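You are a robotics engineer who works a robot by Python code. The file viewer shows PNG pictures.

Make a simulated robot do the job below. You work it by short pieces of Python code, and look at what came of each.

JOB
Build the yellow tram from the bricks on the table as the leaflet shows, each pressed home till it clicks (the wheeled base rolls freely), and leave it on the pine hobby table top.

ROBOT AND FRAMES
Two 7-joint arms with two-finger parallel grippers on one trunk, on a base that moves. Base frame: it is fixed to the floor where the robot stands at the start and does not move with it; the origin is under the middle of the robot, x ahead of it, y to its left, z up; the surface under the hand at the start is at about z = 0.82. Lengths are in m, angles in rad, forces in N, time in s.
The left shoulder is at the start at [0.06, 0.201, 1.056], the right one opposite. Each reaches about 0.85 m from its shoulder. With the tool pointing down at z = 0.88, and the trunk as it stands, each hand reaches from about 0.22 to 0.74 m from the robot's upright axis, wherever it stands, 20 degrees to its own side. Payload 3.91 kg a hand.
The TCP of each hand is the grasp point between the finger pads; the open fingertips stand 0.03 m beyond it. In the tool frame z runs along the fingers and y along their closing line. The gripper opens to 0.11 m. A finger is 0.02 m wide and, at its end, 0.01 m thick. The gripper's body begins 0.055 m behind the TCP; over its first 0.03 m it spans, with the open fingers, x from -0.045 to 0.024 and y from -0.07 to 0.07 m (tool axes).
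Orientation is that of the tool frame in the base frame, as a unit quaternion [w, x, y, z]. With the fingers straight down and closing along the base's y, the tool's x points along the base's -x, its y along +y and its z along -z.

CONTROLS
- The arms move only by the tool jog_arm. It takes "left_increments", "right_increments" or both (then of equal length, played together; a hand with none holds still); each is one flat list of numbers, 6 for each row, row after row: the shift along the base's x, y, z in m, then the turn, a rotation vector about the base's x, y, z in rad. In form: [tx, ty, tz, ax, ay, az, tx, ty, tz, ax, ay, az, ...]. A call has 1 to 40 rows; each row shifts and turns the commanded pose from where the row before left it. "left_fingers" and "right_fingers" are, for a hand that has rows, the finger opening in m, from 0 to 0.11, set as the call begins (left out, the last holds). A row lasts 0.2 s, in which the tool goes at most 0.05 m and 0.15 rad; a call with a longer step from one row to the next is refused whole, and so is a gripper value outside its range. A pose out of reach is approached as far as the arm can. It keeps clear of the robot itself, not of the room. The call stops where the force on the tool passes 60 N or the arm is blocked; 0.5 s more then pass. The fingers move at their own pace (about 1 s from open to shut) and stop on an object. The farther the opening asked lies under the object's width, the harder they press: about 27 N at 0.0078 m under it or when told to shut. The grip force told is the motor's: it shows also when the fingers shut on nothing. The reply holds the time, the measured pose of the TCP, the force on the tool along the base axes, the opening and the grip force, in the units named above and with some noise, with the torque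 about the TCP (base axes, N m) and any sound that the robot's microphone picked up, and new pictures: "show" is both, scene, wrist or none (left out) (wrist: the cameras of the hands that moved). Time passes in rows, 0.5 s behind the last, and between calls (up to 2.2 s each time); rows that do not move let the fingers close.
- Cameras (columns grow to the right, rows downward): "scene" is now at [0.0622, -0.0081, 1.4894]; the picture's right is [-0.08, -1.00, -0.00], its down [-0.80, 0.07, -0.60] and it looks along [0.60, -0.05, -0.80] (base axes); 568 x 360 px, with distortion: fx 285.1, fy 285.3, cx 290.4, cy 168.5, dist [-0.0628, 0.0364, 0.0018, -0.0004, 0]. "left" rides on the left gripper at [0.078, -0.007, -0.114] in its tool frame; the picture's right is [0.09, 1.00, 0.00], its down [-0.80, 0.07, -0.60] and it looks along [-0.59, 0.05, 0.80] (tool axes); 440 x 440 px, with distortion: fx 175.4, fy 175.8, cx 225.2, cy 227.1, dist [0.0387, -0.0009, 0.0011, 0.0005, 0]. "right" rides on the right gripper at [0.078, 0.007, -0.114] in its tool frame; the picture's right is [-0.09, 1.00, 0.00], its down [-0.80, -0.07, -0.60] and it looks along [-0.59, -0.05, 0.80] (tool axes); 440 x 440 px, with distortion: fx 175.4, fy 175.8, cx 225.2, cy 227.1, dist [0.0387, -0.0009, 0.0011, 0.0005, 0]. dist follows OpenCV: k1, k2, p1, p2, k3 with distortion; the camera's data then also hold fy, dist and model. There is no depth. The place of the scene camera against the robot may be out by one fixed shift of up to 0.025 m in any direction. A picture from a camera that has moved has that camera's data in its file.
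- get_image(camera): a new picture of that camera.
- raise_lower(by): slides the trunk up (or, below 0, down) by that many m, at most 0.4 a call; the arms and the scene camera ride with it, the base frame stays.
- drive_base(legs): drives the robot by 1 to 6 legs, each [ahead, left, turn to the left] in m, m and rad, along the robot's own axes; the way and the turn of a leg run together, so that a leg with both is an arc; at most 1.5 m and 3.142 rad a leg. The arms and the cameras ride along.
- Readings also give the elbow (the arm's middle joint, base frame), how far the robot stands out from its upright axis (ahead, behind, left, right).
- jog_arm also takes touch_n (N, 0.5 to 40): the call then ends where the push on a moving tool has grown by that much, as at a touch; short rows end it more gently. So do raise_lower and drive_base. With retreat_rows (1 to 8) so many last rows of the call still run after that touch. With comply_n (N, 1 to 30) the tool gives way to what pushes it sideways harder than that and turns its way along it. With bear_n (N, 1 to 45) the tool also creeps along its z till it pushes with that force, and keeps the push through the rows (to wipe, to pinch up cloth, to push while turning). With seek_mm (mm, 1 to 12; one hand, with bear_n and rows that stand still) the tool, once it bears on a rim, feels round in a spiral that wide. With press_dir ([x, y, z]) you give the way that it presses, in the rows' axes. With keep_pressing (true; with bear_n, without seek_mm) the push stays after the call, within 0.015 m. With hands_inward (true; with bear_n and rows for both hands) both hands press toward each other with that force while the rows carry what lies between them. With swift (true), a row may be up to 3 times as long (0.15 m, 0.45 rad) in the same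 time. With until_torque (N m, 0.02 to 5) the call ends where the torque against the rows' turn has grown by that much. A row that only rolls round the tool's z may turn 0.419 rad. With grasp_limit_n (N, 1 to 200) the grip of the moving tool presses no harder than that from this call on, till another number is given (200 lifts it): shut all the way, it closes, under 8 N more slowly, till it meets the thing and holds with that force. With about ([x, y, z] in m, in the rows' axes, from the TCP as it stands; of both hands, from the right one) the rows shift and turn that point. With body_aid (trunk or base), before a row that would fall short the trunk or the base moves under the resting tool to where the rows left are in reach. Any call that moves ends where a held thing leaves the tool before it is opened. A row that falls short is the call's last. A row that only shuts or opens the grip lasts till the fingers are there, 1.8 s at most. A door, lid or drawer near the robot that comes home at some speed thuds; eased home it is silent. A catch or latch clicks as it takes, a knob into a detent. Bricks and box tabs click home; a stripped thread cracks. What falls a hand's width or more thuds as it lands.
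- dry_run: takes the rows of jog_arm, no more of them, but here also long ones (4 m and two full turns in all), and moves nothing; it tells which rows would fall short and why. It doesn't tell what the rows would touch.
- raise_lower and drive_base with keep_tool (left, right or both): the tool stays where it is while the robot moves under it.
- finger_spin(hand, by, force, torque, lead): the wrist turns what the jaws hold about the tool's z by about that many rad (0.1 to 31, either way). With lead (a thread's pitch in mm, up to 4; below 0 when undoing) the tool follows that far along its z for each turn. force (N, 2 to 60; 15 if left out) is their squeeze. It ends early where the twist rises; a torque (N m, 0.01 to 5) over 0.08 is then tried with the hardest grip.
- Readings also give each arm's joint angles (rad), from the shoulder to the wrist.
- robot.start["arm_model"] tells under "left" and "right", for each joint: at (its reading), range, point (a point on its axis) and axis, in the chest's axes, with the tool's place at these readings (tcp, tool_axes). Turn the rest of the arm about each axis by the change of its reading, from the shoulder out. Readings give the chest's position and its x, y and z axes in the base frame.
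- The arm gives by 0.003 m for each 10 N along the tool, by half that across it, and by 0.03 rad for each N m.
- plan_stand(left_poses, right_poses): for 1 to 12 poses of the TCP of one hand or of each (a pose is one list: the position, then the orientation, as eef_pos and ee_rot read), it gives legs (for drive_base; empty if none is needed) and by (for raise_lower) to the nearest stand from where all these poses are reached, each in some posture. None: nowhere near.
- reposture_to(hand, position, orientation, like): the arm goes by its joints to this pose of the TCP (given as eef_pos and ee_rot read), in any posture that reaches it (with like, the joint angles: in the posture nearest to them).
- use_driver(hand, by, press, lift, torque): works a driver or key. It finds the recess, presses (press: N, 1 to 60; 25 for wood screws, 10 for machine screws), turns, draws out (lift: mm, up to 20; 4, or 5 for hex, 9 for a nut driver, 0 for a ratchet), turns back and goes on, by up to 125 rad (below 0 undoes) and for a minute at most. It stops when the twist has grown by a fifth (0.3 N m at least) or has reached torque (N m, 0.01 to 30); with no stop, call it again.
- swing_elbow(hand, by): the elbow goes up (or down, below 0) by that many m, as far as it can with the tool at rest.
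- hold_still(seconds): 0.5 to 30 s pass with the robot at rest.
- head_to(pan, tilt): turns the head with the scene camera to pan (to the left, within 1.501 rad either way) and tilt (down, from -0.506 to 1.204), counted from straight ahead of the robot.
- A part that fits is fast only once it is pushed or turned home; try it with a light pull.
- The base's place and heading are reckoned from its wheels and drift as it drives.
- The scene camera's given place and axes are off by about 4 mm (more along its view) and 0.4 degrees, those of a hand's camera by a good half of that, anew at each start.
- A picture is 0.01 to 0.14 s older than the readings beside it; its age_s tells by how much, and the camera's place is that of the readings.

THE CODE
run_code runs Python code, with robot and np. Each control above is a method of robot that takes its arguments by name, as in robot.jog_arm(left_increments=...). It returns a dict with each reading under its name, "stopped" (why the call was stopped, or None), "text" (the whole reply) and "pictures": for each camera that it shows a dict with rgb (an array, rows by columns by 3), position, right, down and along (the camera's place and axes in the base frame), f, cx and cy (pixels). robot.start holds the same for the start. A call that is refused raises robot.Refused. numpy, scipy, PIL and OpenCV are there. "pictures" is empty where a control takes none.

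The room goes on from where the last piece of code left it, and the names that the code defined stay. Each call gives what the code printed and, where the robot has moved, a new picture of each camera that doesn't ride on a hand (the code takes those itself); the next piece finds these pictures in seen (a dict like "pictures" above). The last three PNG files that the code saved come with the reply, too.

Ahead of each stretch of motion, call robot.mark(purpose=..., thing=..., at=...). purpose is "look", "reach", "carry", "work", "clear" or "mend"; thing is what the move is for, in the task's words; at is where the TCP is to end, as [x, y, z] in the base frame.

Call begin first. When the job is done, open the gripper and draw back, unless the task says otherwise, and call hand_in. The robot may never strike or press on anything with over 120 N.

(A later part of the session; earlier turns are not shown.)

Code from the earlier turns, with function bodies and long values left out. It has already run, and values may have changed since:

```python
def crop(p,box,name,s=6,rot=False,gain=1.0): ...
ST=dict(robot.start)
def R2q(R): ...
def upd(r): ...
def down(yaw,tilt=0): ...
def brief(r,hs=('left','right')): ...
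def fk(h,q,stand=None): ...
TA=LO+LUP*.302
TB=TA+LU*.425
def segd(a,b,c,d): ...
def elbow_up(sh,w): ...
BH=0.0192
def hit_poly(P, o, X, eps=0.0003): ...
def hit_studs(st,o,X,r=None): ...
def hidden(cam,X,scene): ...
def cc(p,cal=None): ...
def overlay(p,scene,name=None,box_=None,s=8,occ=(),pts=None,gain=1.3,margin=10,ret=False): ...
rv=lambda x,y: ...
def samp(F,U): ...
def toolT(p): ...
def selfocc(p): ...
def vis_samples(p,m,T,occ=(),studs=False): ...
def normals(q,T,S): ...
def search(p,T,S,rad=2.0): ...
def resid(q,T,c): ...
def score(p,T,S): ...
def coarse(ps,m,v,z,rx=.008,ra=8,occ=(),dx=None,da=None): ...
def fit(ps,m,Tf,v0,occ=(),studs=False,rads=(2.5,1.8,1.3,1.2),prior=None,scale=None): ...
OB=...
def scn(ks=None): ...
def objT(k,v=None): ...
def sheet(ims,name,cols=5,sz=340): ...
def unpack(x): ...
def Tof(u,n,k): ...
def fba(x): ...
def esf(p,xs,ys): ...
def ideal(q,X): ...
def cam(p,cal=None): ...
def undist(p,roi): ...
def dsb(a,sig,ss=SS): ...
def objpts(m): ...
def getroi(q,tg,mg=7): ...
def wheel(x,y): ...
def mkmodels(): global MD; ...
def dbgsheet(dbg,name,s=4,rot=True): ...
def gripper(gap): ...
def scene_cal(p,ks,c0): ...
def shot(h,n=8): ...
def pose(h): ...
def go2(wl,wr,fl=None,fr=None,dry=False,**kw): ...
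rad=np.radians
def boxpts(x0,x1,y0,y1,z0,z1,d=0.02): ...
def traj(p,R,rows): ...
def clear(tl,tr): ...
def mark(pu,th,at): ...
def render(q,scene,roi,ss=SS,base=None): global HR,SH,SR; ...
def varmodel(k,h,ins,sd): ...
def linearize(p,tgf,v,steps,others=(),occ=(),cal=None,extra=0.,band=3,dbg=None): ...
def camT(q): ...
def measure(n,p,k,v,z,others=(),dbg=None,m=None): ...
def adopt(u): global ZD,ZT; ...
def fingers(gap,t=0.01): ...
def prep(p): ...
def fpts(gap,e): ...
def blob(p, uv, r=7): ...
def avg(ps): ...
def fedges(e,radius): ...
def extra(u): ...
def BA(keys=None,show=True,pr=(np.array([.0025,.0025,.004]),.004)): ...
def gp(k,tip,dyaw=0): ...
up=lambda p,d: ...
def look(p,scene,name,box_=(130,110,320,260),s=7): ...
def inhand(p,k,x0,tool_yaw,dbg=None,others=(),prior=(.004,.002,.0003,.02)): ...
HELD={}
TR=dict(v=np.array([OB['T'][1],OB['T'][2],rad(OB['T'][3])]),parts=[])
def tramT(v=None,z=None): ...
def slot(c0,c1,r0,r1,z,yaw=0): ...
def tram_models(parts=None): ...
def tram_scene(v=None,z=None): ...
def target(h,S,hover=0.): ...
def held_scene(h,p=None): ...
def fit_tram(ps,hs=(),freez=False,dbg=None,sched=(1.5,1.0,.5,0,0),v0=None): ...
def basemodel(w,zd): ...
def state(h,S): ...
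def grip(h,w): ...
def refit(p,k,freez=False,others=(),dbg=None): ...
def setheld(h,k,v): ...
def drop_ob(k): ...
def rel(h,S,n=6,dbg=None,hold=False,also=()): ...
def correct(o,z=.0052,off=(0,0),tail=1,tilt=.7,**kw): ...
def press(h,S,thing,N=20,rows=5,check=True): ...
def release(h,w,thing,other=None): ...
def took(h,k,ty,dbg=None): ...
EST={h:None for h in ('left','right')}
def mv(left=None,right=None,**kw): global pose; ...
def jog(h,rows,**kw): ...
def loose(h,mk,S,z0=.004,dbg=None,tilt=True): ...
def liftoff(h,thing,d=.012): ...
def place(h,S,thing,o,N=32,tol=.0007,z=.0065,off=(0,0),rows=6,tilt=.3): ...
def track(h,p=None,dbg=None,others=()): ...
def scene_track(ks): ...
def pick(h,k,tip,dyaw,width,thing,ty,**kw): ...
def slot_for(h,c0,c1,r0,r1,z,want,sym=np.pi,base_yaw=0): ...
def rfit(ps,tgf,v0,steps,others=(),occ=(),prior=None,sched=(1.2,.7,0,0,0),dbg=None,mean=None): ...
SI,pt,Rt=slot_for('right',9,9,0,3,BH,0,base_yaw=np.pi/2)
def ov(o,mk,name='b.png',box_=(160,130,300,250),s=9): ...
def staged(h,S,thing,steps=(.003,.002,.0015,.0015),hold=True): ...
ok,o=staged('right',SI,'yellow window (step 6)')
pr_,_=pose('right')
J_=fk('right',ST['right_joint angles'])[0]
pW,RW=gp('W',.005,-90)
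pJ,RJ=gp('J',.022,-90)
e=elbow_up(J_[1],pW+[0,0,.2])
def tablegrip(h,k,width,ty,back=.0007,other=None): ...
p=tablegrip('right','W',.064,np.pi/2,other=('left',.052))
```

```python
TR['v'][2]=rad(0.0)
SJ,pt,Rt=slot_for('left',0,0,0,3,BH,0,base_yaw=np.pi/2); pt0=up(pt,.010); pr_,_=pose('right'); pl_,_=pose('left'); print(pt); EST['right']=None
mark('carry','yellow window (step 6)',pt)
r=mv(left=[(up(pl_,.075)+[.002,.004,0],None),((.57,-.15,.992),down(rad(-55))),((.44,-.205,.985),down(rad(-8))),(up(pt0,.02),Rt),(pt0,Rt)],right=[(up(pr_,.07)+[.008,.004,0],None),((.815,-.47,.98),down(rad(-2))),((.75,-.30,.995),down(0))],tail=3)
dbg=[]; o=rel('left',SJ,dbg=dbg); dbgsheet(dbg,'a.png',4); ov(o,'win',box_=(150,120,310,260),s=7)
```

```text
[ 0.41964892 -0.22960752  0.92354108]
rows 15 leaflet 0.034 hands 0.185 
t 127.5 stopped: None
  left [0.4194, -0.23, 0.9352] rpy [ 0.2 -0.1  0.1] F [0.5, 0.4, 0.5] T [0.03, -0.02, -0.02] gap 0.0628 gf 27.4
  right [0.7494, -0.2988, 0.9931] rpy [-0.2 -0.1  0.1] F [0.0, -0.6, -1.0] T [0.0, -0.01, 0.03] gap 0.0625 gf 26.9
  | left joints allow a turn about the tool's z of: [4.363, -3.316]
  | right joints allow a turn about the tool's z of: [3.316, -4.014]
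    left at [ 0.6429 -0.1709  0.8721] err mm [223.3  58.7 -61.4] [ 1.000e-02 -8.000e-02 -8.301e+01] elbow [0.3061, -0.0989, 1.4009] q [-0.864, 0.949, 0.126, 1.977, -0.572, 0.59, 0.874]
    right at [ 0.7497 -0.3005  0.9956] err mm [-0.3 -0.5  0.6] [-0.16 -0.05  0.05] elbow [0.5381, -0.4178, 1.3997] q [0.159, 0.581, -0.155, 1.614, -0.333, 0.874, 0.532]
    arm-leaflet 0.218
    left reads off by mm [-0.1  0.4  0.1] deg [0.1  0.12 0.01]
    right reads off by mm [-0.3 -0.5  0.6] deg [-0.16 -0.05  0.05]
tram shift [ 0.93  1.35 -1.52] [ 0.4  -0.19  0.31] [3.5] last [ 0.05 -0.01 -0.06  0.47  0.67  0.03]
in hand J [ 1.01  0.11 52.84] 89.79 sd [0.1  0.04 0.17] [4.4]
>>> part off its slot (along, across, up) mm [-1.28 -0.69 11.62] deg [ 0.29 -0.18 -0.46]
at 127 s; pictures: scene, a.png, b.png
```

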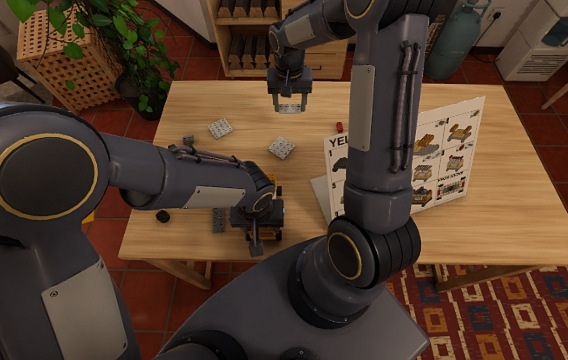

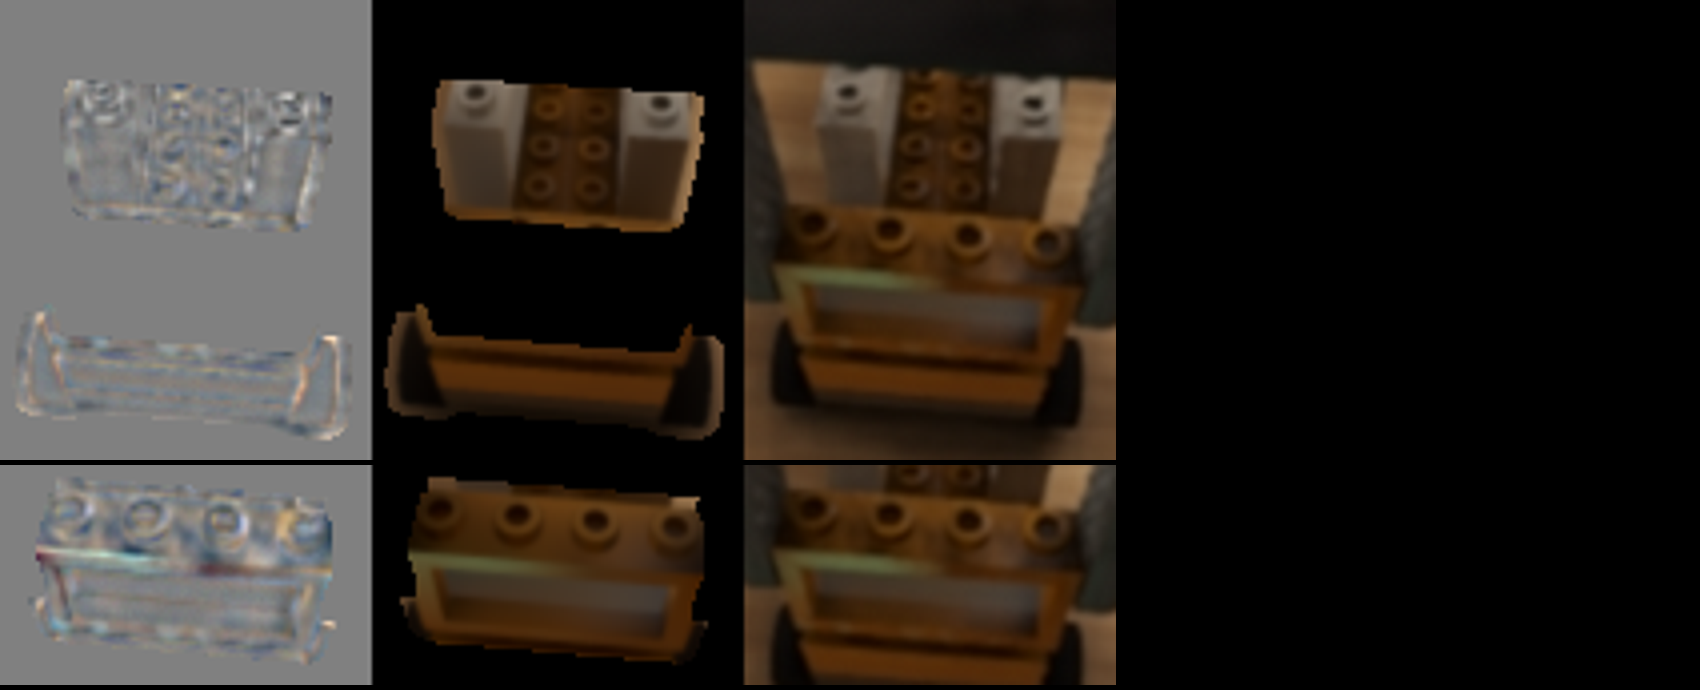

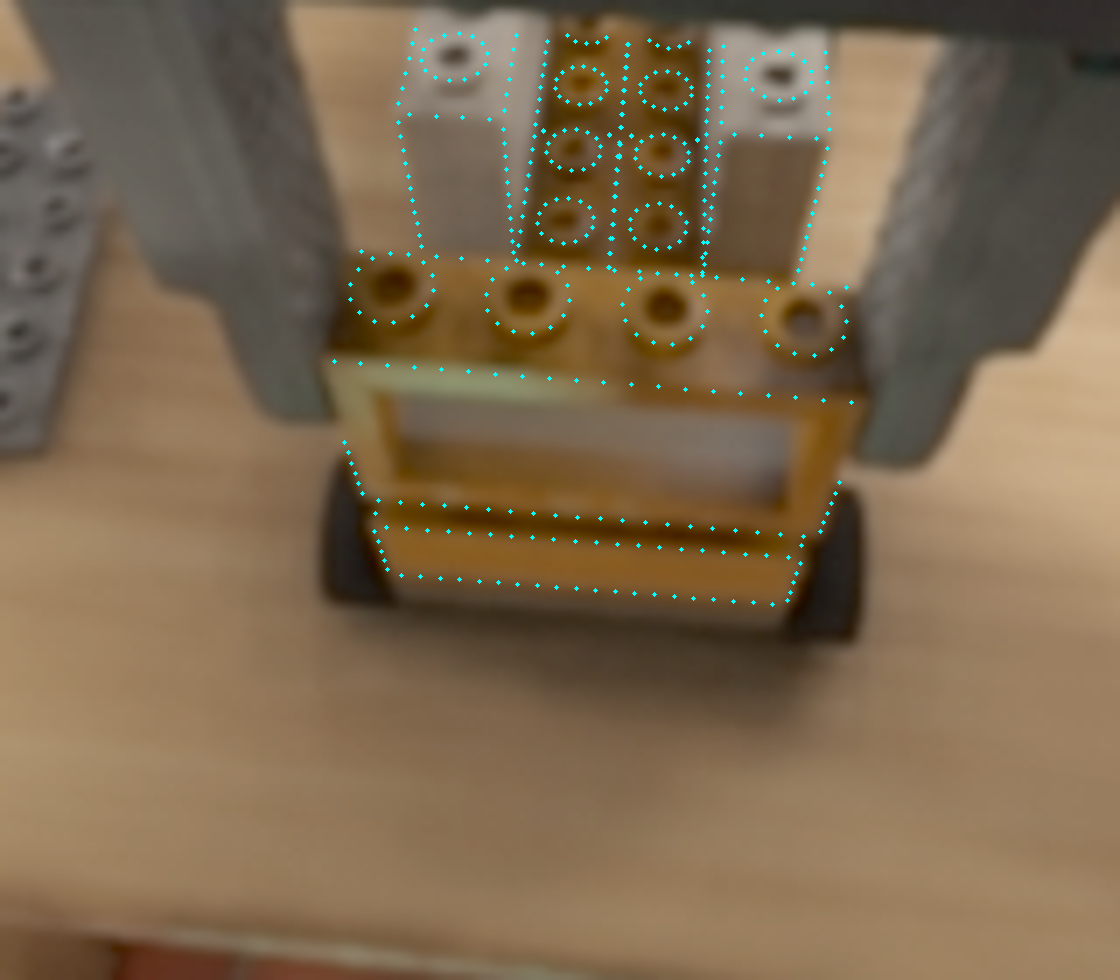

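```python
def align(h,S,o,z=.006,off=(0,0),tol=.0006,tilt=.3,hold=False):
    correct(o,z,off,tilt=tilt); o=rel(h,S,hold=hold)
    if np.linalg.norm(o['e'][:2])>tol or abs(o['a'][2])>rad(.9):
        assert np.linalg.norm(o['e'][:2])<.003
        correct(o,max(o['e'][2],.0058),np.array(off)*.5,tilt=0); o=rel(h,S,hold=hold)
    assert np.linalg.norm(o['e'][:2])<.0009
    return o
def softpress(h,S,thing,o,N,hold=False):
    mark('work',thing,target(h,S)[0]); d=o['e'][2]+N*.0003+.001; n=int(np.ceil(d/.002))
    r=jog(h,[[0,0,-d/n,0,0,0]]*n,touch_n=N); o=rel(h,S,hold=hold)
    return 'click' in r['text'],o
o=align('left',SJ,o)
ok,o=softpress('left',SJ,'yellow window (step 6)',o,15); print(ok); ov(o,'win',box_=(150,120,310,260),s=7)
```

```text
t 128.1 stopped: None
  left [0.4211, -0.229, 0.929] rpy [ 0.2 -0.   0.1] F [-0.3, -0.5, 0.5] T [-0.01, 0.0, 0.0] gap 0.0628 gf 27.2
  | left joints allow a turn about the tool's z of: [4.363, -3.316]
   shift [ 2.45 -0.08 -5.03]
tram shift [ 0.48 -0.24  0.16] [-0.09 -0.31  0.54] [3.7] last [ 0.03 -0.   -0.01 -0.47  0.05 -0.94]
in hand J [ 0.98  0.13 52.85] 89.79 sd [0.1  0.04 0.17] [4.4]
>>> part off its slot (along, across, up) mm [ 0.83 -0.42  4.91] deg [ 0.45 -0.39 -0.41]
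t 128.6 stopped: None
  left [0.4216, -0.2286, 0.931] rpy [0.1 0.2 0.6] F [-0.4, 0.0, -0.2] T [0.0, 0.0, 0.0] gap 0.0628 gf 26.9
  | left joints allow a turn about the tool's z of: [4.363, -3.316]
   shift [-1.36  0.88  1.04]
tram shift [-0.52  0.15 -0.76] [-0.02 -0.25  0.51] [3.6] last [ 0.01  0.   -0.01 -0.1   0.15 -0.26]
in hand J [ 0.99  0.09 52.81] 89.79 sd [0.1  0.03 0.17] [4.1]
>>> part off its slot (along, across, up) mm [0.1  0.36 6.91] deg [ 0.37 -0.31  0.13]
t 130.2 stopped: stopped in row 5 (left hand): the force on the tool changed by as much as was asked; the commanded pose now lies on the row's line, as far along as the tool got
  left [0.4212, -0.2277, 0.9283] rpy [-0.1  0.   0.5] F [0.1, -0.6, -0.1] T [-0.02, 0.0, 0.0] gap 0.0628 gf 27.3
  | left joints allow a turn about the tool's z of: [4.363, -3.316]
  | stopped in row 5 (left hand): the force on the tool changed by as much as was asked; the commanded pose now lies on the row's line, as far along as the tool got
   shift [-0.1   1.72 -1.13]
tram shift [-2.74  1.16 -0.  ] [ 0.05 -0.3   0.43] [3.7] last [-0.04  0.    0.07 -0.15 -0.01 -0.32]
in hand J [ 0.97  0.09 52.87] 89.98 sd [0.1  0.04 0.17] [4.3]
>>> part off its slot (along, across, up) mm [3.04 0.63 4.98] deg [ 0.03 -0.32  0.12]
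False
at 130 s; pictures: scene, b.png
```

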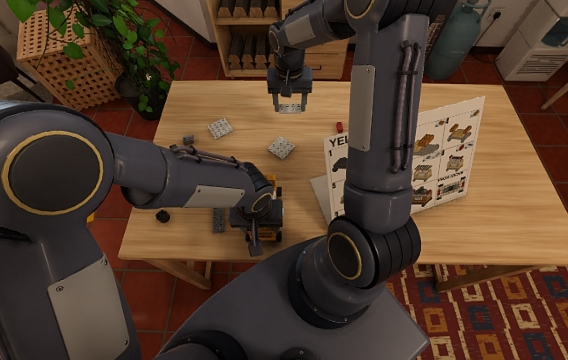

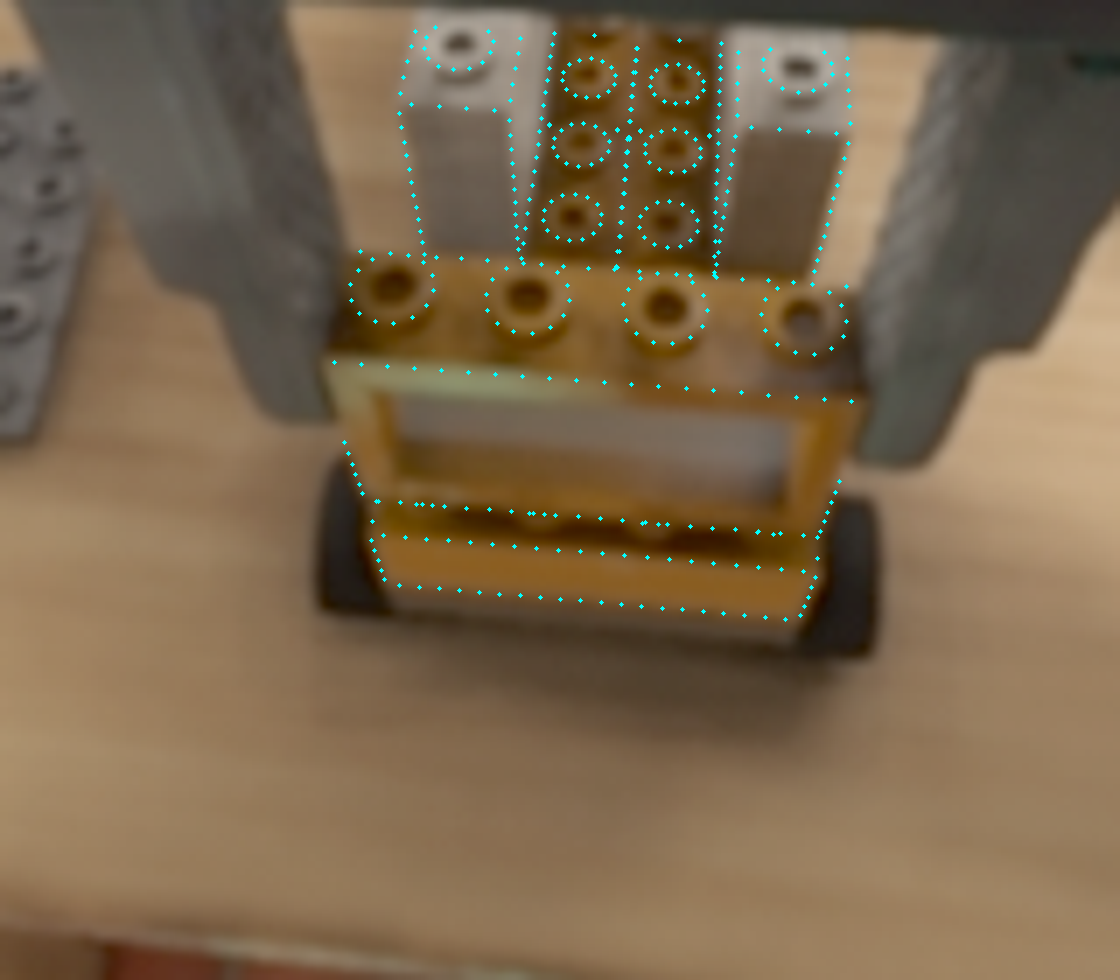

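```python
mark('mend','yellow window (step 6)',target('left',SJ)[0])
e=o['e']; jog('left',[[0,0,.0015,0,0,0],[-e[0],-e[1]-.0002,0,0,0,0],[0]*6,[0]*6])
o=rel('left',SJ)
```

```text
t 131.0 stopped: None
  left [0.4176, -0.2297, 0.9293] rpy [ 0.3 -0.   0.6] F [0.0, 0.3, -1.1] T [0.0, -0.01, 0.02] gap 0.0628 gf 27.0
  | left joints allow a turn about the tool's z of: [4.363, -3.316]
   shift [-2.44 -2.88  0.46]
tram shift [ 0.38 -1.88 -0.5 ] [ 0.07 -0.33  0.59] [3.7] last [ 0.03 -0.02 -0.    0.59  0.28 -0.59]
in hand J [ 0.99  0.08 52.78] 89.84 sd [0.1  0.03 0.17] [4.3]
>>> part off its slot (along, across, up) mm [0.18 0.14 6.01] deg [ 0.53 -0.34  0.19]
at 131 s; pictures: scene
```

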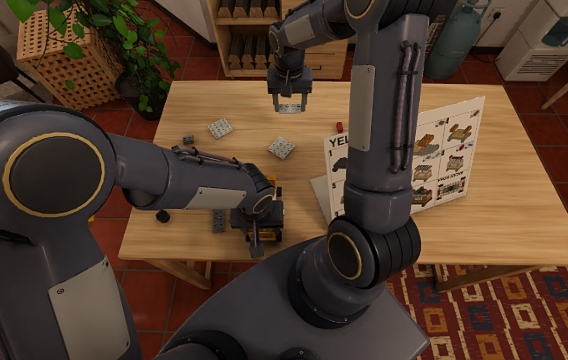

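```python
mark('work','yellow window (step 6)',target('left',SJ)[0])
r=jog('left',[[-.0001,-.0003,-.002,0,0,0],[0,0,-.002,0,0,0]]); o=rel('left',SJ)
if o['e'][2]<.0036 and np.linalg.norm(o['e'][:2])<.001:
    ok,o=staged('left',SJ,'yellow window (step 6)',steps=(.004,.002,.0015),hold=False); print(ok)
ov(o,'win',box_=(150,120,310,260),s=7)
```

```text
t 131.9 stopped: None
  left [0.4182, -0.229, 0.928] rpy [0.  0.  0.7] F [0.3, 0.7, 6.4] T [-0.07, 0.03, -0.03] gap 0.0628 gf 26.8
  | left joints allow a turn about the tool's z of: [4.363, -3.316]
   shift [ 0.98 -0.56 -0.96]
tram shift [ 1.09 -0.02  0.03] [-0.12 -0.35  0.69] [3.5] last [ 0.06 -0.01  0.01  0.32 -0.08 -1.08]
in hand J [ 0.89  0.11 52.96] 89.83 sd [0.1  0.03 0.16] [4.1]
>>> part off its slot (along, across, up) mm [ 0.77 -0.47  4.33] deg [ 0.36 -0.55  0.09]
at 132 s; pictures: scene, b.png
```

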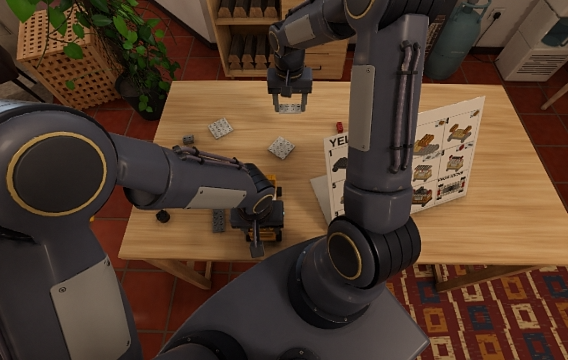

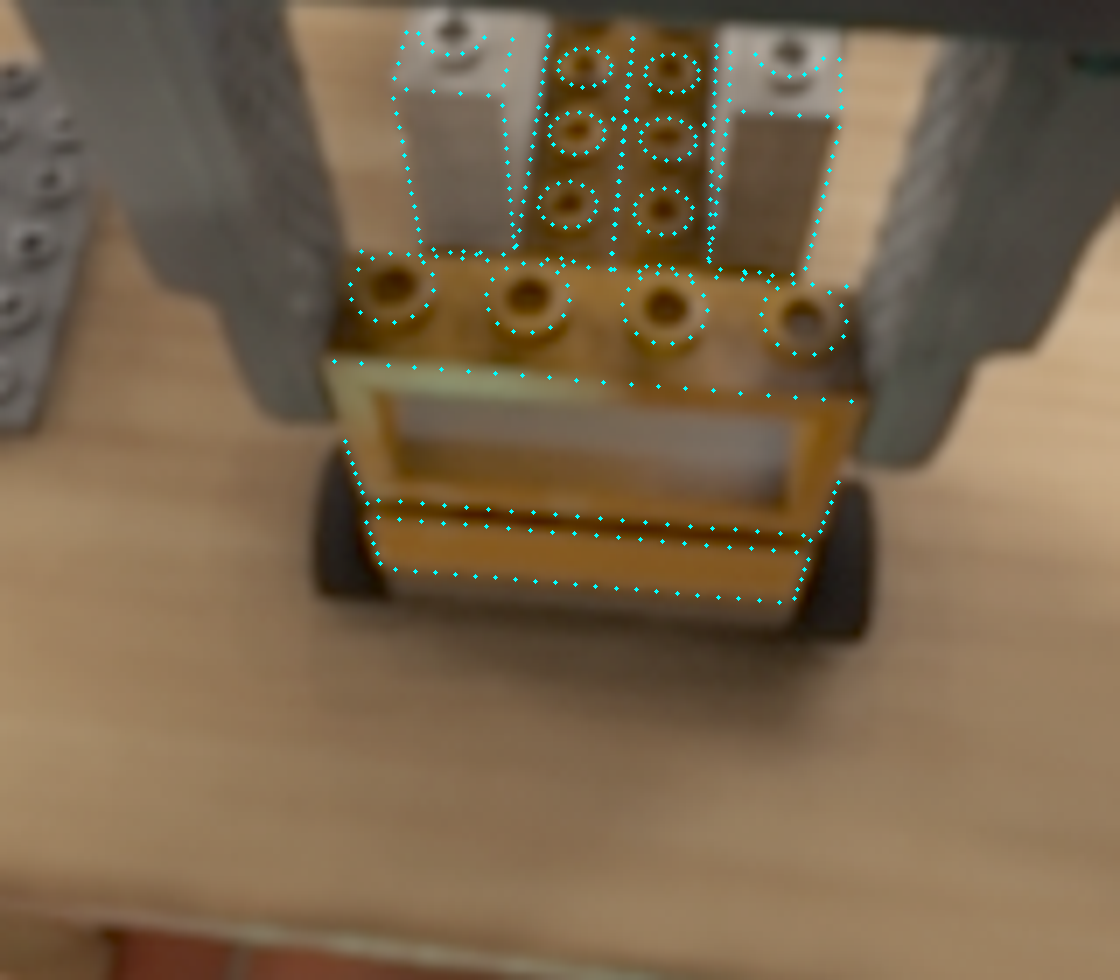

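```python
mark('mend','yellow window (step 6)',target('left',SJ)[0])
r=jog('left',[[0,0,.0012,0,0,0],[0,0,.0012,0,0,0],[0,0,.001,0,0,0],[-.0008,.0002,0,0,0,0],[0]*6]); o=rel('left',SJ)
```

```text
t 133.1 stopped: None
  left [0.4169, -0.2287, 0.9288] rpy [ 0.3 -0.   0.6] F [0.7, -0.3, 1.2] T [0.0, 0.03, 0.0] gap 0.0628 gf 26.3
  | left joints allow a turn about the tool's z of: [4.363, -3.316]
   shift [-2.15  1.88  1.27]
tram shift [-1.14  1.79  0.24] [-0.02 -0.41  0.46] [3.5] last [-0.01  0.02  0.04 -0.67 -0.33 -0.67]
in hand J [ 0.95  0.09 52.83] 89.85 sd [0.1  0.03 0.17] [4.2]
>>> part off its slot (along, across, up) mm [-0.04 -0.12  5.5 ] deg [ 0.61 -0.35  0.22]
at 133 s; pictures: scene
```

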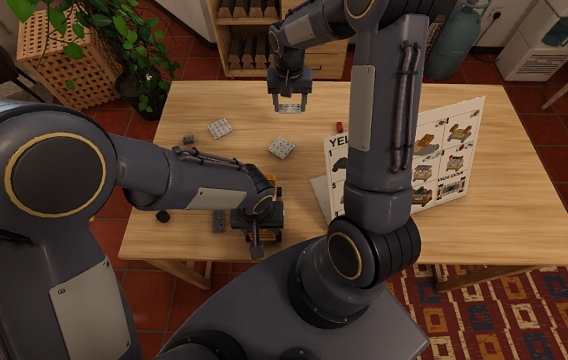

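```python
mark('work','yellow window (step 6)',target('left',SJ)[0])
r=jog('left',[[-.0005,.0001,-.0006,0,0,0],[0,0,-.0012,0,0,0],[0,0,-.0012,0,0,0]]); o=rel('left',SJ)
if o['e'][2]<.0038 and np.linalg.norm(o['e'][:2])<.001:
    ok,o=staged('left',SJ,'yellow window (step 6)',steps=(.004,.002,.0015),hold=False); print(ok)
ov(o,'win',box_=(150,120,310,260),s=7)
```

```text
t 134.0 stopped: None
  left [0.4181, -0.2291, 0.9271] rpy [ 0.3 -0.   0.6] F [-1.0, 1.4, 4.1] T [0.01, -0.02, -0.02] gap 0.0628 gf 26.9
  | left joints allow a turn about the tool's z of: [4.363, -3.316]
   shift [-0.53 -0.86 -2.03]
tram shift [-0.07 -0.48 -0.13] [-0.13 -0.57  0.38] [3.5] last [ 0.04 -0.01 -0.04  0.31  0.6  -0.27]
in hand J [ 0.93  0.11 52.87] 89.76 sd [0.1  0.03 0.16] [4.2]
>>> part off its slot (along, across, up) mm [-0.33 -0.36  3.79] deg [ 0.75 -0.25  0.23]
t 134.7 stopped: None
  left [0.4178, -0.2283, 0.9239] rpy [ 0.6 -0.   0.6] F [-0.8, 1.7, 7.9] T [0.04, 0.01, 0.02] gap 0.0628 gf 27.2
  | left joints allow a turn about the tool's z of: [4.363, -3.316]
   shift [ 0.04  0.14 -2.75]
tram shift [-0.11  0.34  0.31] [ 0.13 -0.4   0.23] [3.4] last [ 0.02 -0.    0.02  0.07  0.07 -0.32]
in hand J [ 1.02  0.09 52.81] 89.68 sd [0.08 0.03 0.14] [4.3]
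>>> part off its slot (along, across, up) mm [-0.1  -0.26  0.67] deg [ 0.7  -0.12  0.05]
t 135.4 stopped: None
  left [0.4184, -0.2291, 0.9243] rpy [ 0.1 -0.1  0.6] F [-0.2, 3.3, 13.7] T [-0.06, 0.03, 0.02] gap 0.0628 gf 27.0
  | left joints allow a turn about the tool's z of: [4.363, -3.316]
   shift [ 0.02 -0.13 -1.13]
tram shift [ 0.14 -0.13 -0.68] [ 0.11 -0.16  0.14] [3.7] last [ 0.03  0.   -0.01 -0.13 -0.16 -0.49]
in hand J [ 1.02  0.1  52.81] 89.67 sd [0.08 0.03 0.13] [4.5]
>>> part off its slot (along, across, up) mm [-0.08 -0.19  0.53] deg [ 0.37 -0.09 -0.05]
t 135.9 stopped: None
  left [0.4183, -0.229, 0.9242] rpy [ 0.1 -0.1  0.6] F [-0.4, 3.0, 19.2] T [-0.17, -0.03, 0.01] gap 0.0628 gf 27.1
  | left joints allow a turn about the tool's z of: [4.363, -3.316]
  | heard: click
   shift [ 0.58 -0.21  0.04]
tram shift [ 0.71 -0.51 -0.5 ] [-0.04 -0.27  0.09] [3.7] last [ 0.04  0.01  0.01 -0.22 -0.58  0.14]
in hand J [ 1.06  0.09 52.75] 89.7 sd [0.08 0.03 0.13] [4.4]
>>> part off its slot (along, across, up) mm [-0.07 -0.17  0.45] deg [ 0.12 -0.18 -0.02]
True
at 136 s; pictures: scene, b.png
```

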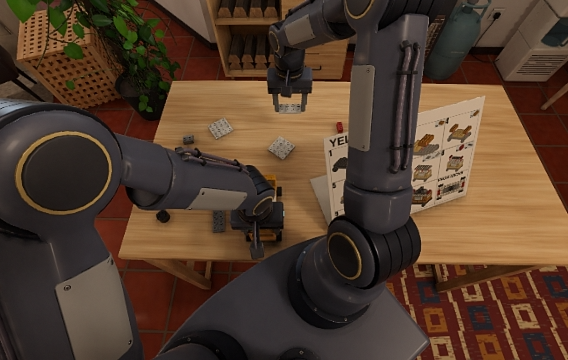

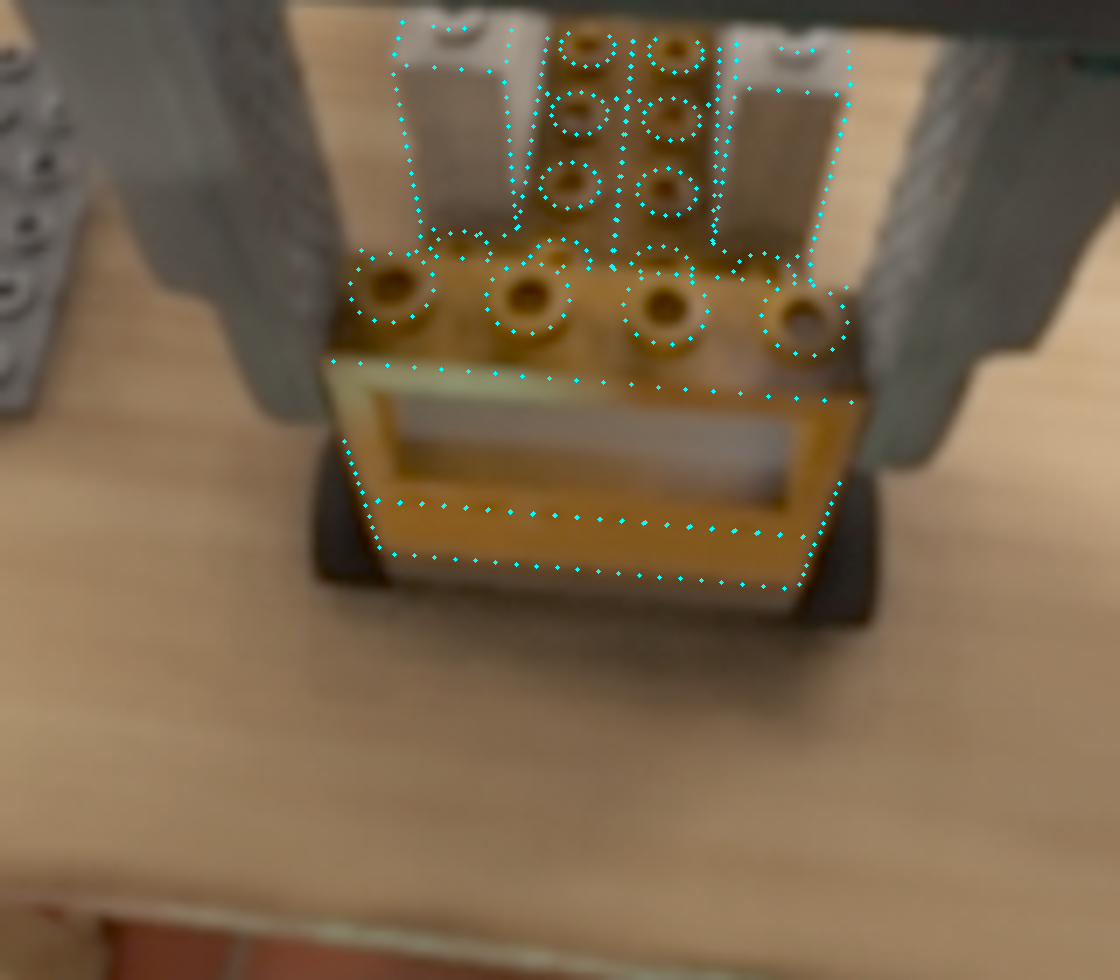

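```python
TR['parts'].append(('win',SJ)); HELD.pop('left')
release('left',.080,'yellow window (step 6)'); EST['left']=None
ZR=3*BH
SW,pt,Rt=slot_for('right',4,5,0,3,ZR,0,base_yaw=np.pi/2); pt0=up(pt,.010); pl_,_=pose('left'); print(pt)
mark('carry','white 2x4 plate (step 7)',pt)
r=mv(left=[(up(pl_,.04),None),((.46,.02,.985),down(rad(6)))],right=[((.63,-.24,.99),None),(up(pt0,.018)+[.01,0,0],Rt),(pt0,Rt)],tail=3,early='left',late='right',delay=5)
dbg=[]; o=rel('right',SW,dbg=dbg); dbgsheet(dbg,'a.png',2); ov(o,'p24',box_=(120,30,340,260),s=5)
```

```text
t 136.7 stopped: None
  left [0.4162, -0.2293, 0.9234] rpy [0.  0.  0.6] F [-0.1, 0.1, 0.4] T [-0.02, 0.0, 0.01] gap 0.0797 gf 0.2
  | left joints allow a turn about the tool's z of: [4.363, -3.316]
[ 0.48825763 -0.22894927  0.94065615]
rows 13 leaflet 0.054 hands 0.072 
t 141.0 stopped: None
  left [0.462, 0.0173, 0.9839] rpy [0.1 0.1 5.8] F [-0.1, 1.0, -0.5] T [-0.01, -0.02, -0.03] gap 0.0797 gf 0.1
  right [0.4896, -0.2272, 0.9485] rpy [-0.2 -0.2  0.1] F [-0.1, -0.1, 0.1] T [0.0, 0.0, -0.04] gap 0.0625 gf 27.3
  | left joints allow a turn about the tool's z of: [3.665, -4.014]
  | right joints allow a turn about the tool's z of: [3.316, -5.061]
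    left at [0.4625 0.017  0.9825] err mm [ 2.5 -3.  -2.5] [ 0.01  0.02 -0.09] elbow [0.239, 0.0486, 1.4057] q [-0.286, 0.702, 0.073, 1.843, -0.541, 0.798, 0.253]
    right at [ 0.7499 -0.3002  0.9952] err mm [261.6 -71.2  44.6] [-0.06 -0.02 -0.  ] elbow [0.4603, -0.3478, 1.442] q [-0.482, 0.562, -0.269, 2.325, -0.529, 0.41, 1.358]
    arm-leaflet 0.181
    left reads off by mm [ 2.5 -3.  -2.5] deg [ 0.01  0.02 -0.09]
    right reads off by mm [ 1.4 -1.5 -0.5] deg [-0.2  -0.25  0.01]
tram shift [ 1.53 -1.65  0.67] [-0.07 -0.02  0.08] [5.1] last [ 0.05 -0.06  0.08  1.53  1.97  0.09]
in hand W [-1.000e-02  5.000e-02  3.134e+01] 90.28 sd [0.09 0.03 0.16] [6.9]
>>> part off its slot (along, across, up) mm [-0.06  0.07  9.05] deg [-0.18 -0.33  0.05]
at 141 s; pictures: scene, a.png, b.png
```

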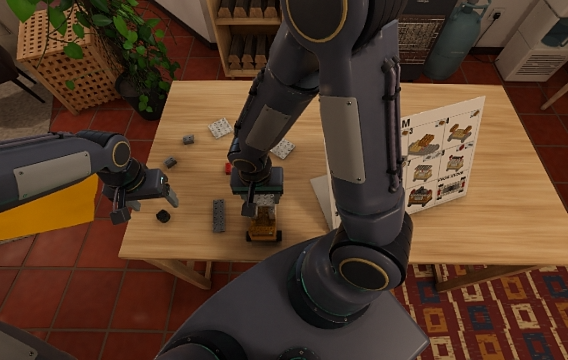

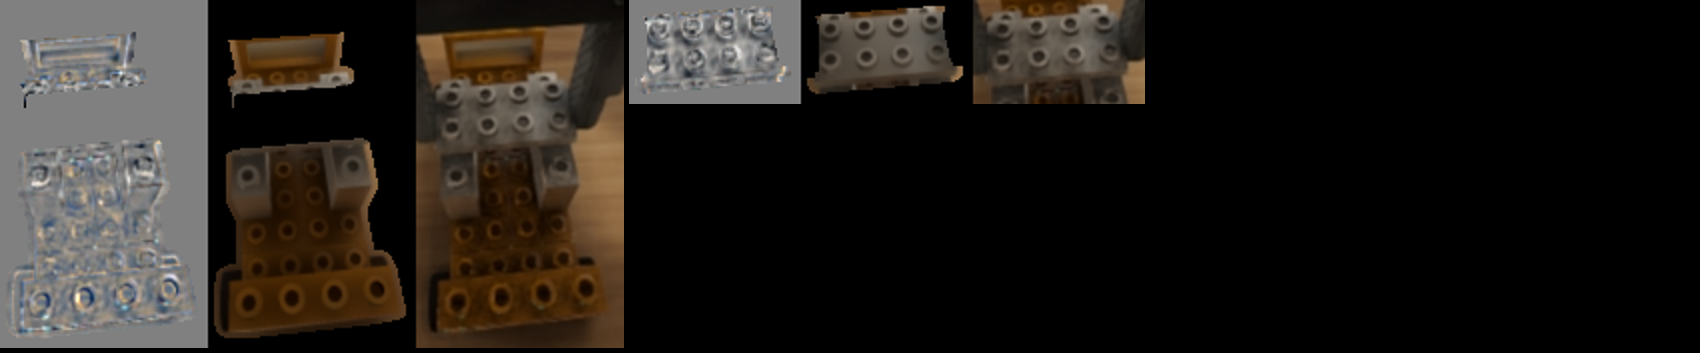

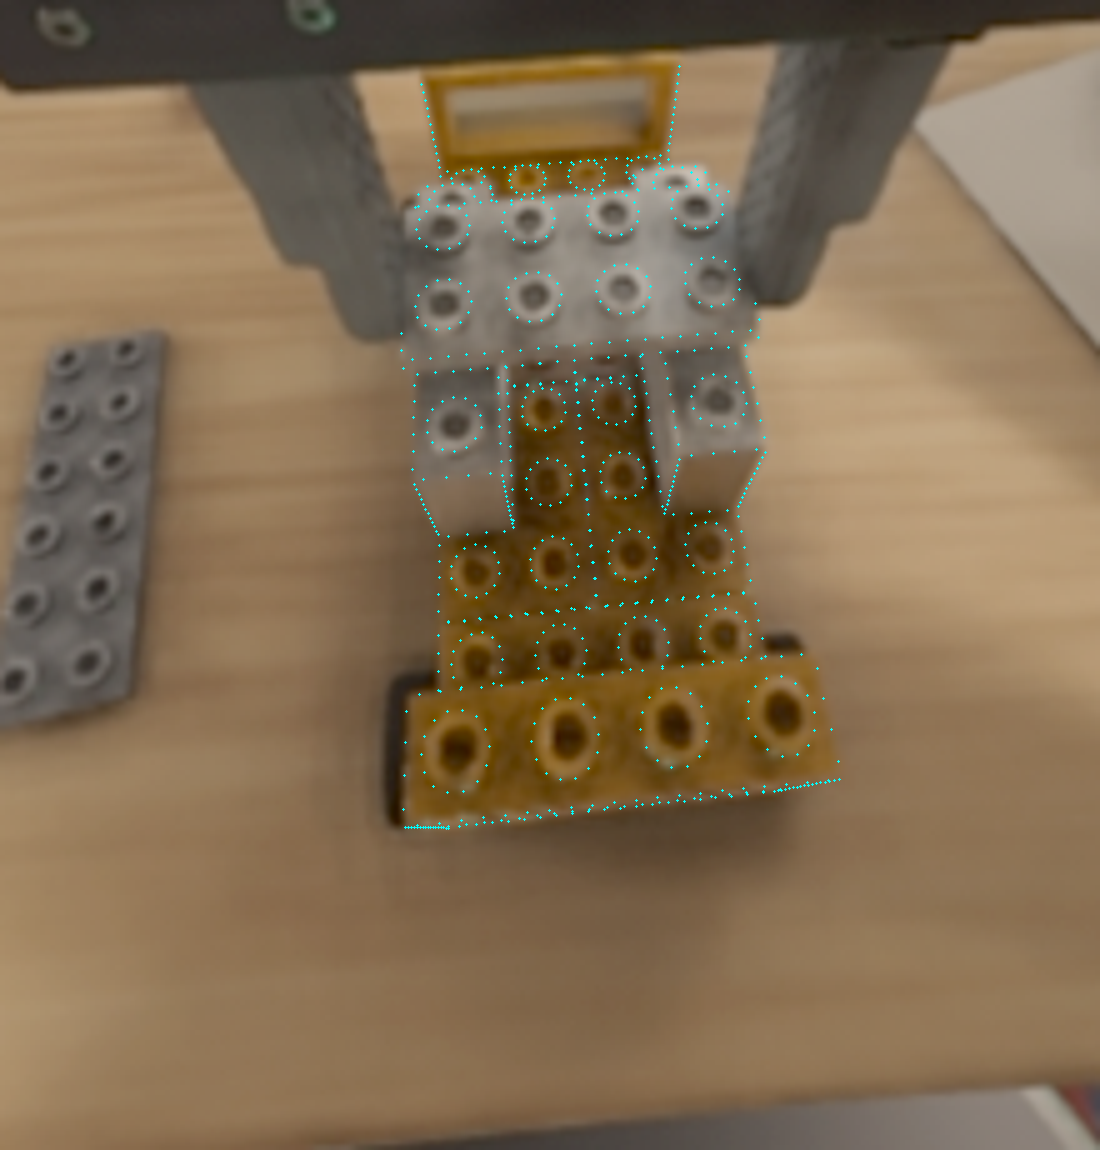

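```python
def align(h,S,o,z=.0057,off=(0,0),tol=.0005,tilt=.3,hold=False):
    correct(o,z,off,tilt=tilt); o=rel(h,S,hold=hold)
    if np.linalg.norm(o['e'][:2])>tol or abs(o['a'][2])>rad(.9):
        assert np.linalg.norm(o['e'][:2])<.003
        correct(o,max(o['e'][2],.0057),np.array(off)*.5,tilt=0); o=rel(h,S,hold=hold)
    assert np.linalg.norm(o['e'][:2])<.0008
    return o
o=align('right',SW,o)
ok,o=press('right',SW,'white 2x4 plate (step 7)',N=24,rows=5); print(ok); ov(o,'p24',box_=(140,100,320,260),s=6)
```

```text
t 141.8 stopped: None
  right [0.488, -0.2283, 0.9463] rpy [-0.2 -0.2  0.1] F [-0.6, -0.7, -0.5] T [0.0, -0.02, -0.02] gap 0.0625 gf 26.5
  | right joints allow a turn about the tool's z of: [3.316, -5.061]
   shift [-1.92  2.1  -3.19]
tram shift [-0.39  2.31  0.51] [0.27 0.07 0.  ] [4.7] last [ 0.01  0.01 -0.07  0.19 -0.33  0.35]
in hand W [ 0.05  0.06 31.28] 90.2 sd [0.09 0.03 0.17] [7.0]
>>> part off its slot (along, across, up) mm [-1.59 -0.08  6.08] deg [-0.28 -0.18 -0.14]
t 142.3 stopped: None
  right [0.489, -0.2287, 0.9461] rpy [-0.2 -0.2  0.1] F [0.6, 0.1, -0.5] T [-0.02, 0.03, 0.0] gap 0.0625 gf 26.9
  | right joints allow a turn about the tool's z of: [3.316, -5.061]
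   shift [ 2.47 -1.84 -0.02]
tram shift [ 0.45 -1.55  1.39] [0.02 0.11 0.13] [4.7] last [-0.01  0.01 -0.01  0.47 -0.64  0.16]
in hand W [2.000e-02 3.000e-02 3.133e+01] 90.29 sd [0.09 0.03 0.16] [7.1]
>>> part off its slot (along, across, up) mm [ 0.45 -0.51  5.13] deg [-0.34 -0.29 -0.07]
t 143.5 stopped: None
  right [0.4893, -0.2265, 0.9443] rpy [ 0.1 -0.1  0.2] F [-0.6, -1.8, 25.1] T [0.11, 0.13, 0.02] gap 0.0625 gf 27.0
  | right joints allow a turn about the tool's z of: [3.316, -5.061]
   shift [ 0.36  0.15 -1.18]
tram shift [0.55 0.03 0.63] [-0.05  0.11  0.14] [4.8] last [-0.    0.02  0.01  0.38 -0.43 -0.23]
in hand W [-1.600e-01  2.000e-02  3.134e+01] 90.2 sd [0.09 0.03 0.16] [7.1]
>>> part off its slot (along, across, up) mm [ 0.49 -0.28  4.7 ] deg [ 0.09 -0.13 -0.12]
False
at 144 s; pictures: scene, b.png
```

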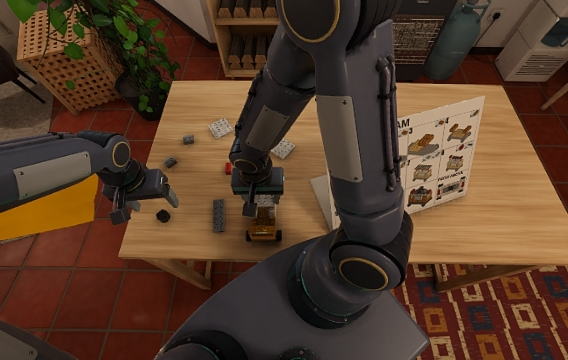

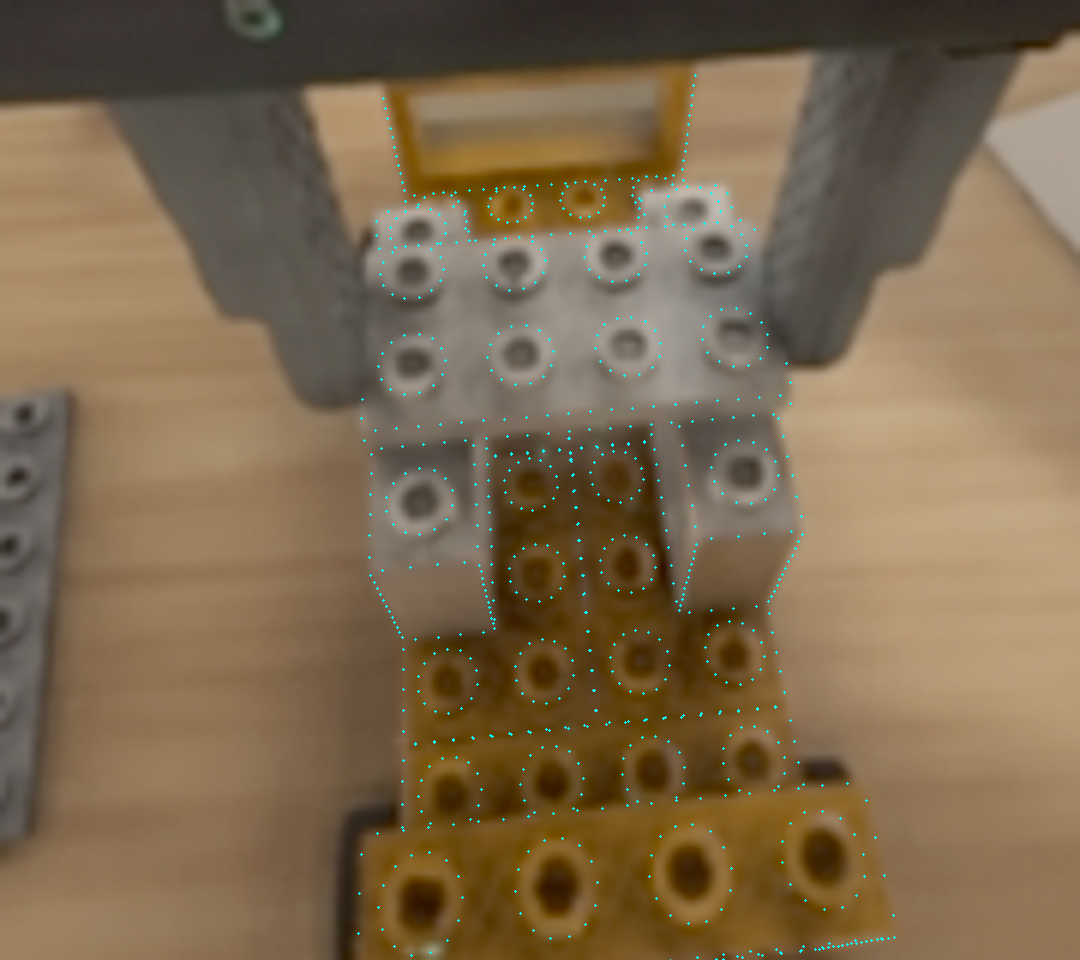

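```python
def fixz(h,z,p=None):
    k=HELD[h][0]; p=p or shot(h); x=HELD[h][1].copy(); x[0]-=(z-x[2])*.6; x[2]=z
    v,T=inhand(p,k,x[:3],x[3],others=tram_scene(),prior=(.002,.001,.00005,.004)); HELD[h]=(k,v,T)
fixz('right',.0321,o['p'])
o=rel('right',SW,hold=True)
mark('mend','white 2x4 plate (step 7)',target('right',SW)[0])
def unload(h,extra=.0012,lat=(0,0)):
    F=max(ST[h+'_wrist_force'][2],0)*.0003
    rows=[[0,0,F*.6,0,0,0],[0,0,F*.3,0,0,0],[0,0,F*.1+extra*.5,0,0,0],[0,0,extra*.5,0,0,0]]
    if np.any(lat): rows.append([lat[0],lat[1],0,0,0,0])
    return jog(h,rows+[[0]*6])
unload('right',.0018,(-o['e'][0],0)); o=rel('right',SW,hold=True)
```

```text
in hand W [-0.59 -0.   32.08] 90.2 sd [0.04 0.03 0.05] [7.1]
tram shift [ 0.13 -0.12  0.71] [-0.    0.11  0.16] [4.8] last [ 0.    0.01 -0.03  0.26 -0.45  0.01]
>>> part off its slot (along, across, up) mm [ 0.92 -0.3   3.88] deg [ 0.09 -0.15 -0.11]
t 144.8 stopped: None
  right [0.4878, -0.2272, 0.9483] rpy [ 0.1 -0.   0.2] F [-0.4, -0.2, 0.4] T [-0.03, -0.01, 0.02] gap 0.0625 gf 27.2
  | right joints allow a turn about the tool's z of: [3.316, -5.061]
   shift [-1.6  -0.82  2.97]
tram shift [-0.75 -0.69  0.45] [-0.11  0.18  0.13] [4.6] last [ 0.    0.01  0.02  0.15 -0.33  0.9 ]
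>>> part off its slot (along, across, up) mm [ 0.17 -0.52  7.1 ] deg [-0.   -0.02 -0.06]
at 145 s; pictures: scene
```

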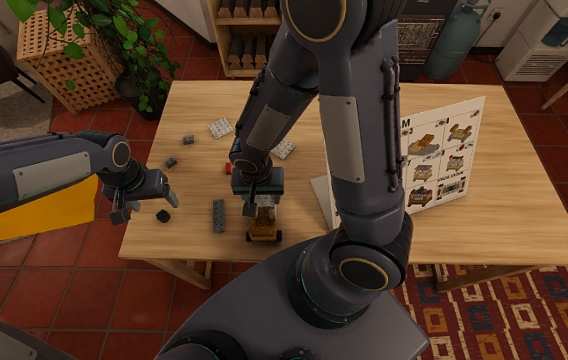

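```python
import inspect
o=rel('right',SW,hold=True); ov(o,'p24',box_=(130,100,330,260),s=6)
print(pose('right'), ST['right_wrist_force'], HELD['right'][1])
```

```text
tram shift [ 0.12 -0.19  0.49] [-0.01  0.17  0.17] [4.8] last [-0.01  0.01  0.02  0.11 -0.21  0.2 ]
>>> part off its slot (along, across, up) mm [ 0.17 -0.51  7.06] deg [ 0.   -0.06 -0.04]
(array([ 0.4890004 , -0.23085438,  0.94873153]), Rotation.from_matrix(array([[-0.99999524, -0.0024322 , -0.00189697],
                            [-0.0024381 ,  0.99999217,  0.00311748],
                            [ 0.00188937,  0.00312209, -0.99999334]]))) [-0.4, -0.2, 0.4] [-5.85694962e-04 -1.57899281e-07  3.20843580e-02  1.57428685e+00]
at 145 s; pictures: b.png
```

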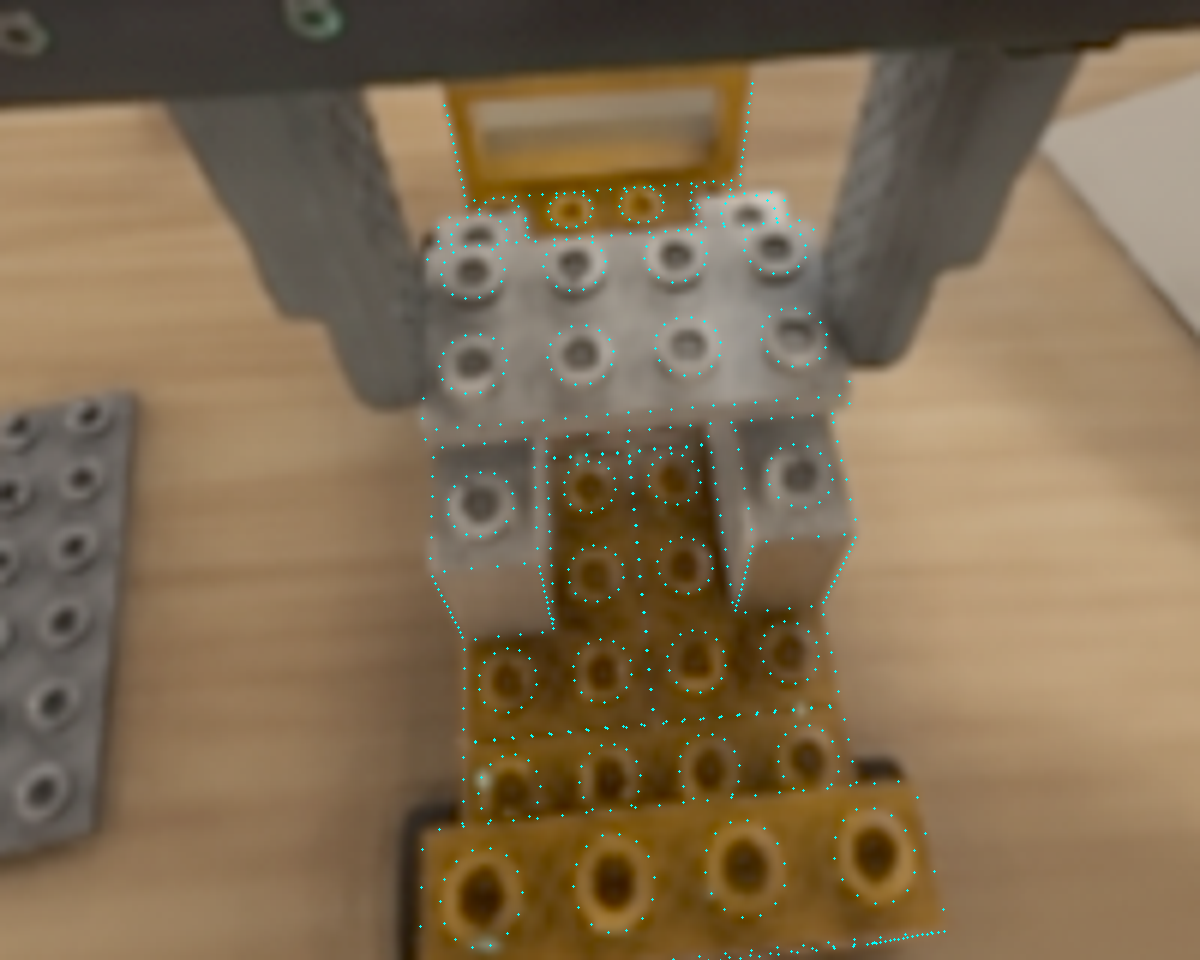

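```python
mark('carry','white 2x4 plate',target('right',SW)[0])
correct(o,z=.0053,off=(-.0001,0),tilt=0,tail=2); o=rel('right',SW,hold=True)
```

```text
t 145.5 stopped: None
  right [0.4896, -0.2285, 0.9437] rpy [ 0.1 -0.   0.2] F [0.4, 0.7, -0.5] T [0.0, -0.02, 0.03] gap 0.0625 gf 26.6
  | right joints allow a turn about the tool's z of: [3.316, -5.061]
   shift [-0.72  2.16 -2.45]
tram shift [-0.39  1.53  0.39] [0.14 0.2  0.11] [4.8] last [ 0.01  0.   -0.03  0.09  0.03  0.43]
>>> part off its slot (along, across, up) mm [ 0.05 -0.08  4.71] deg [-0.06 -0.03 -0.07]
at 146 s; pictures: scene
```

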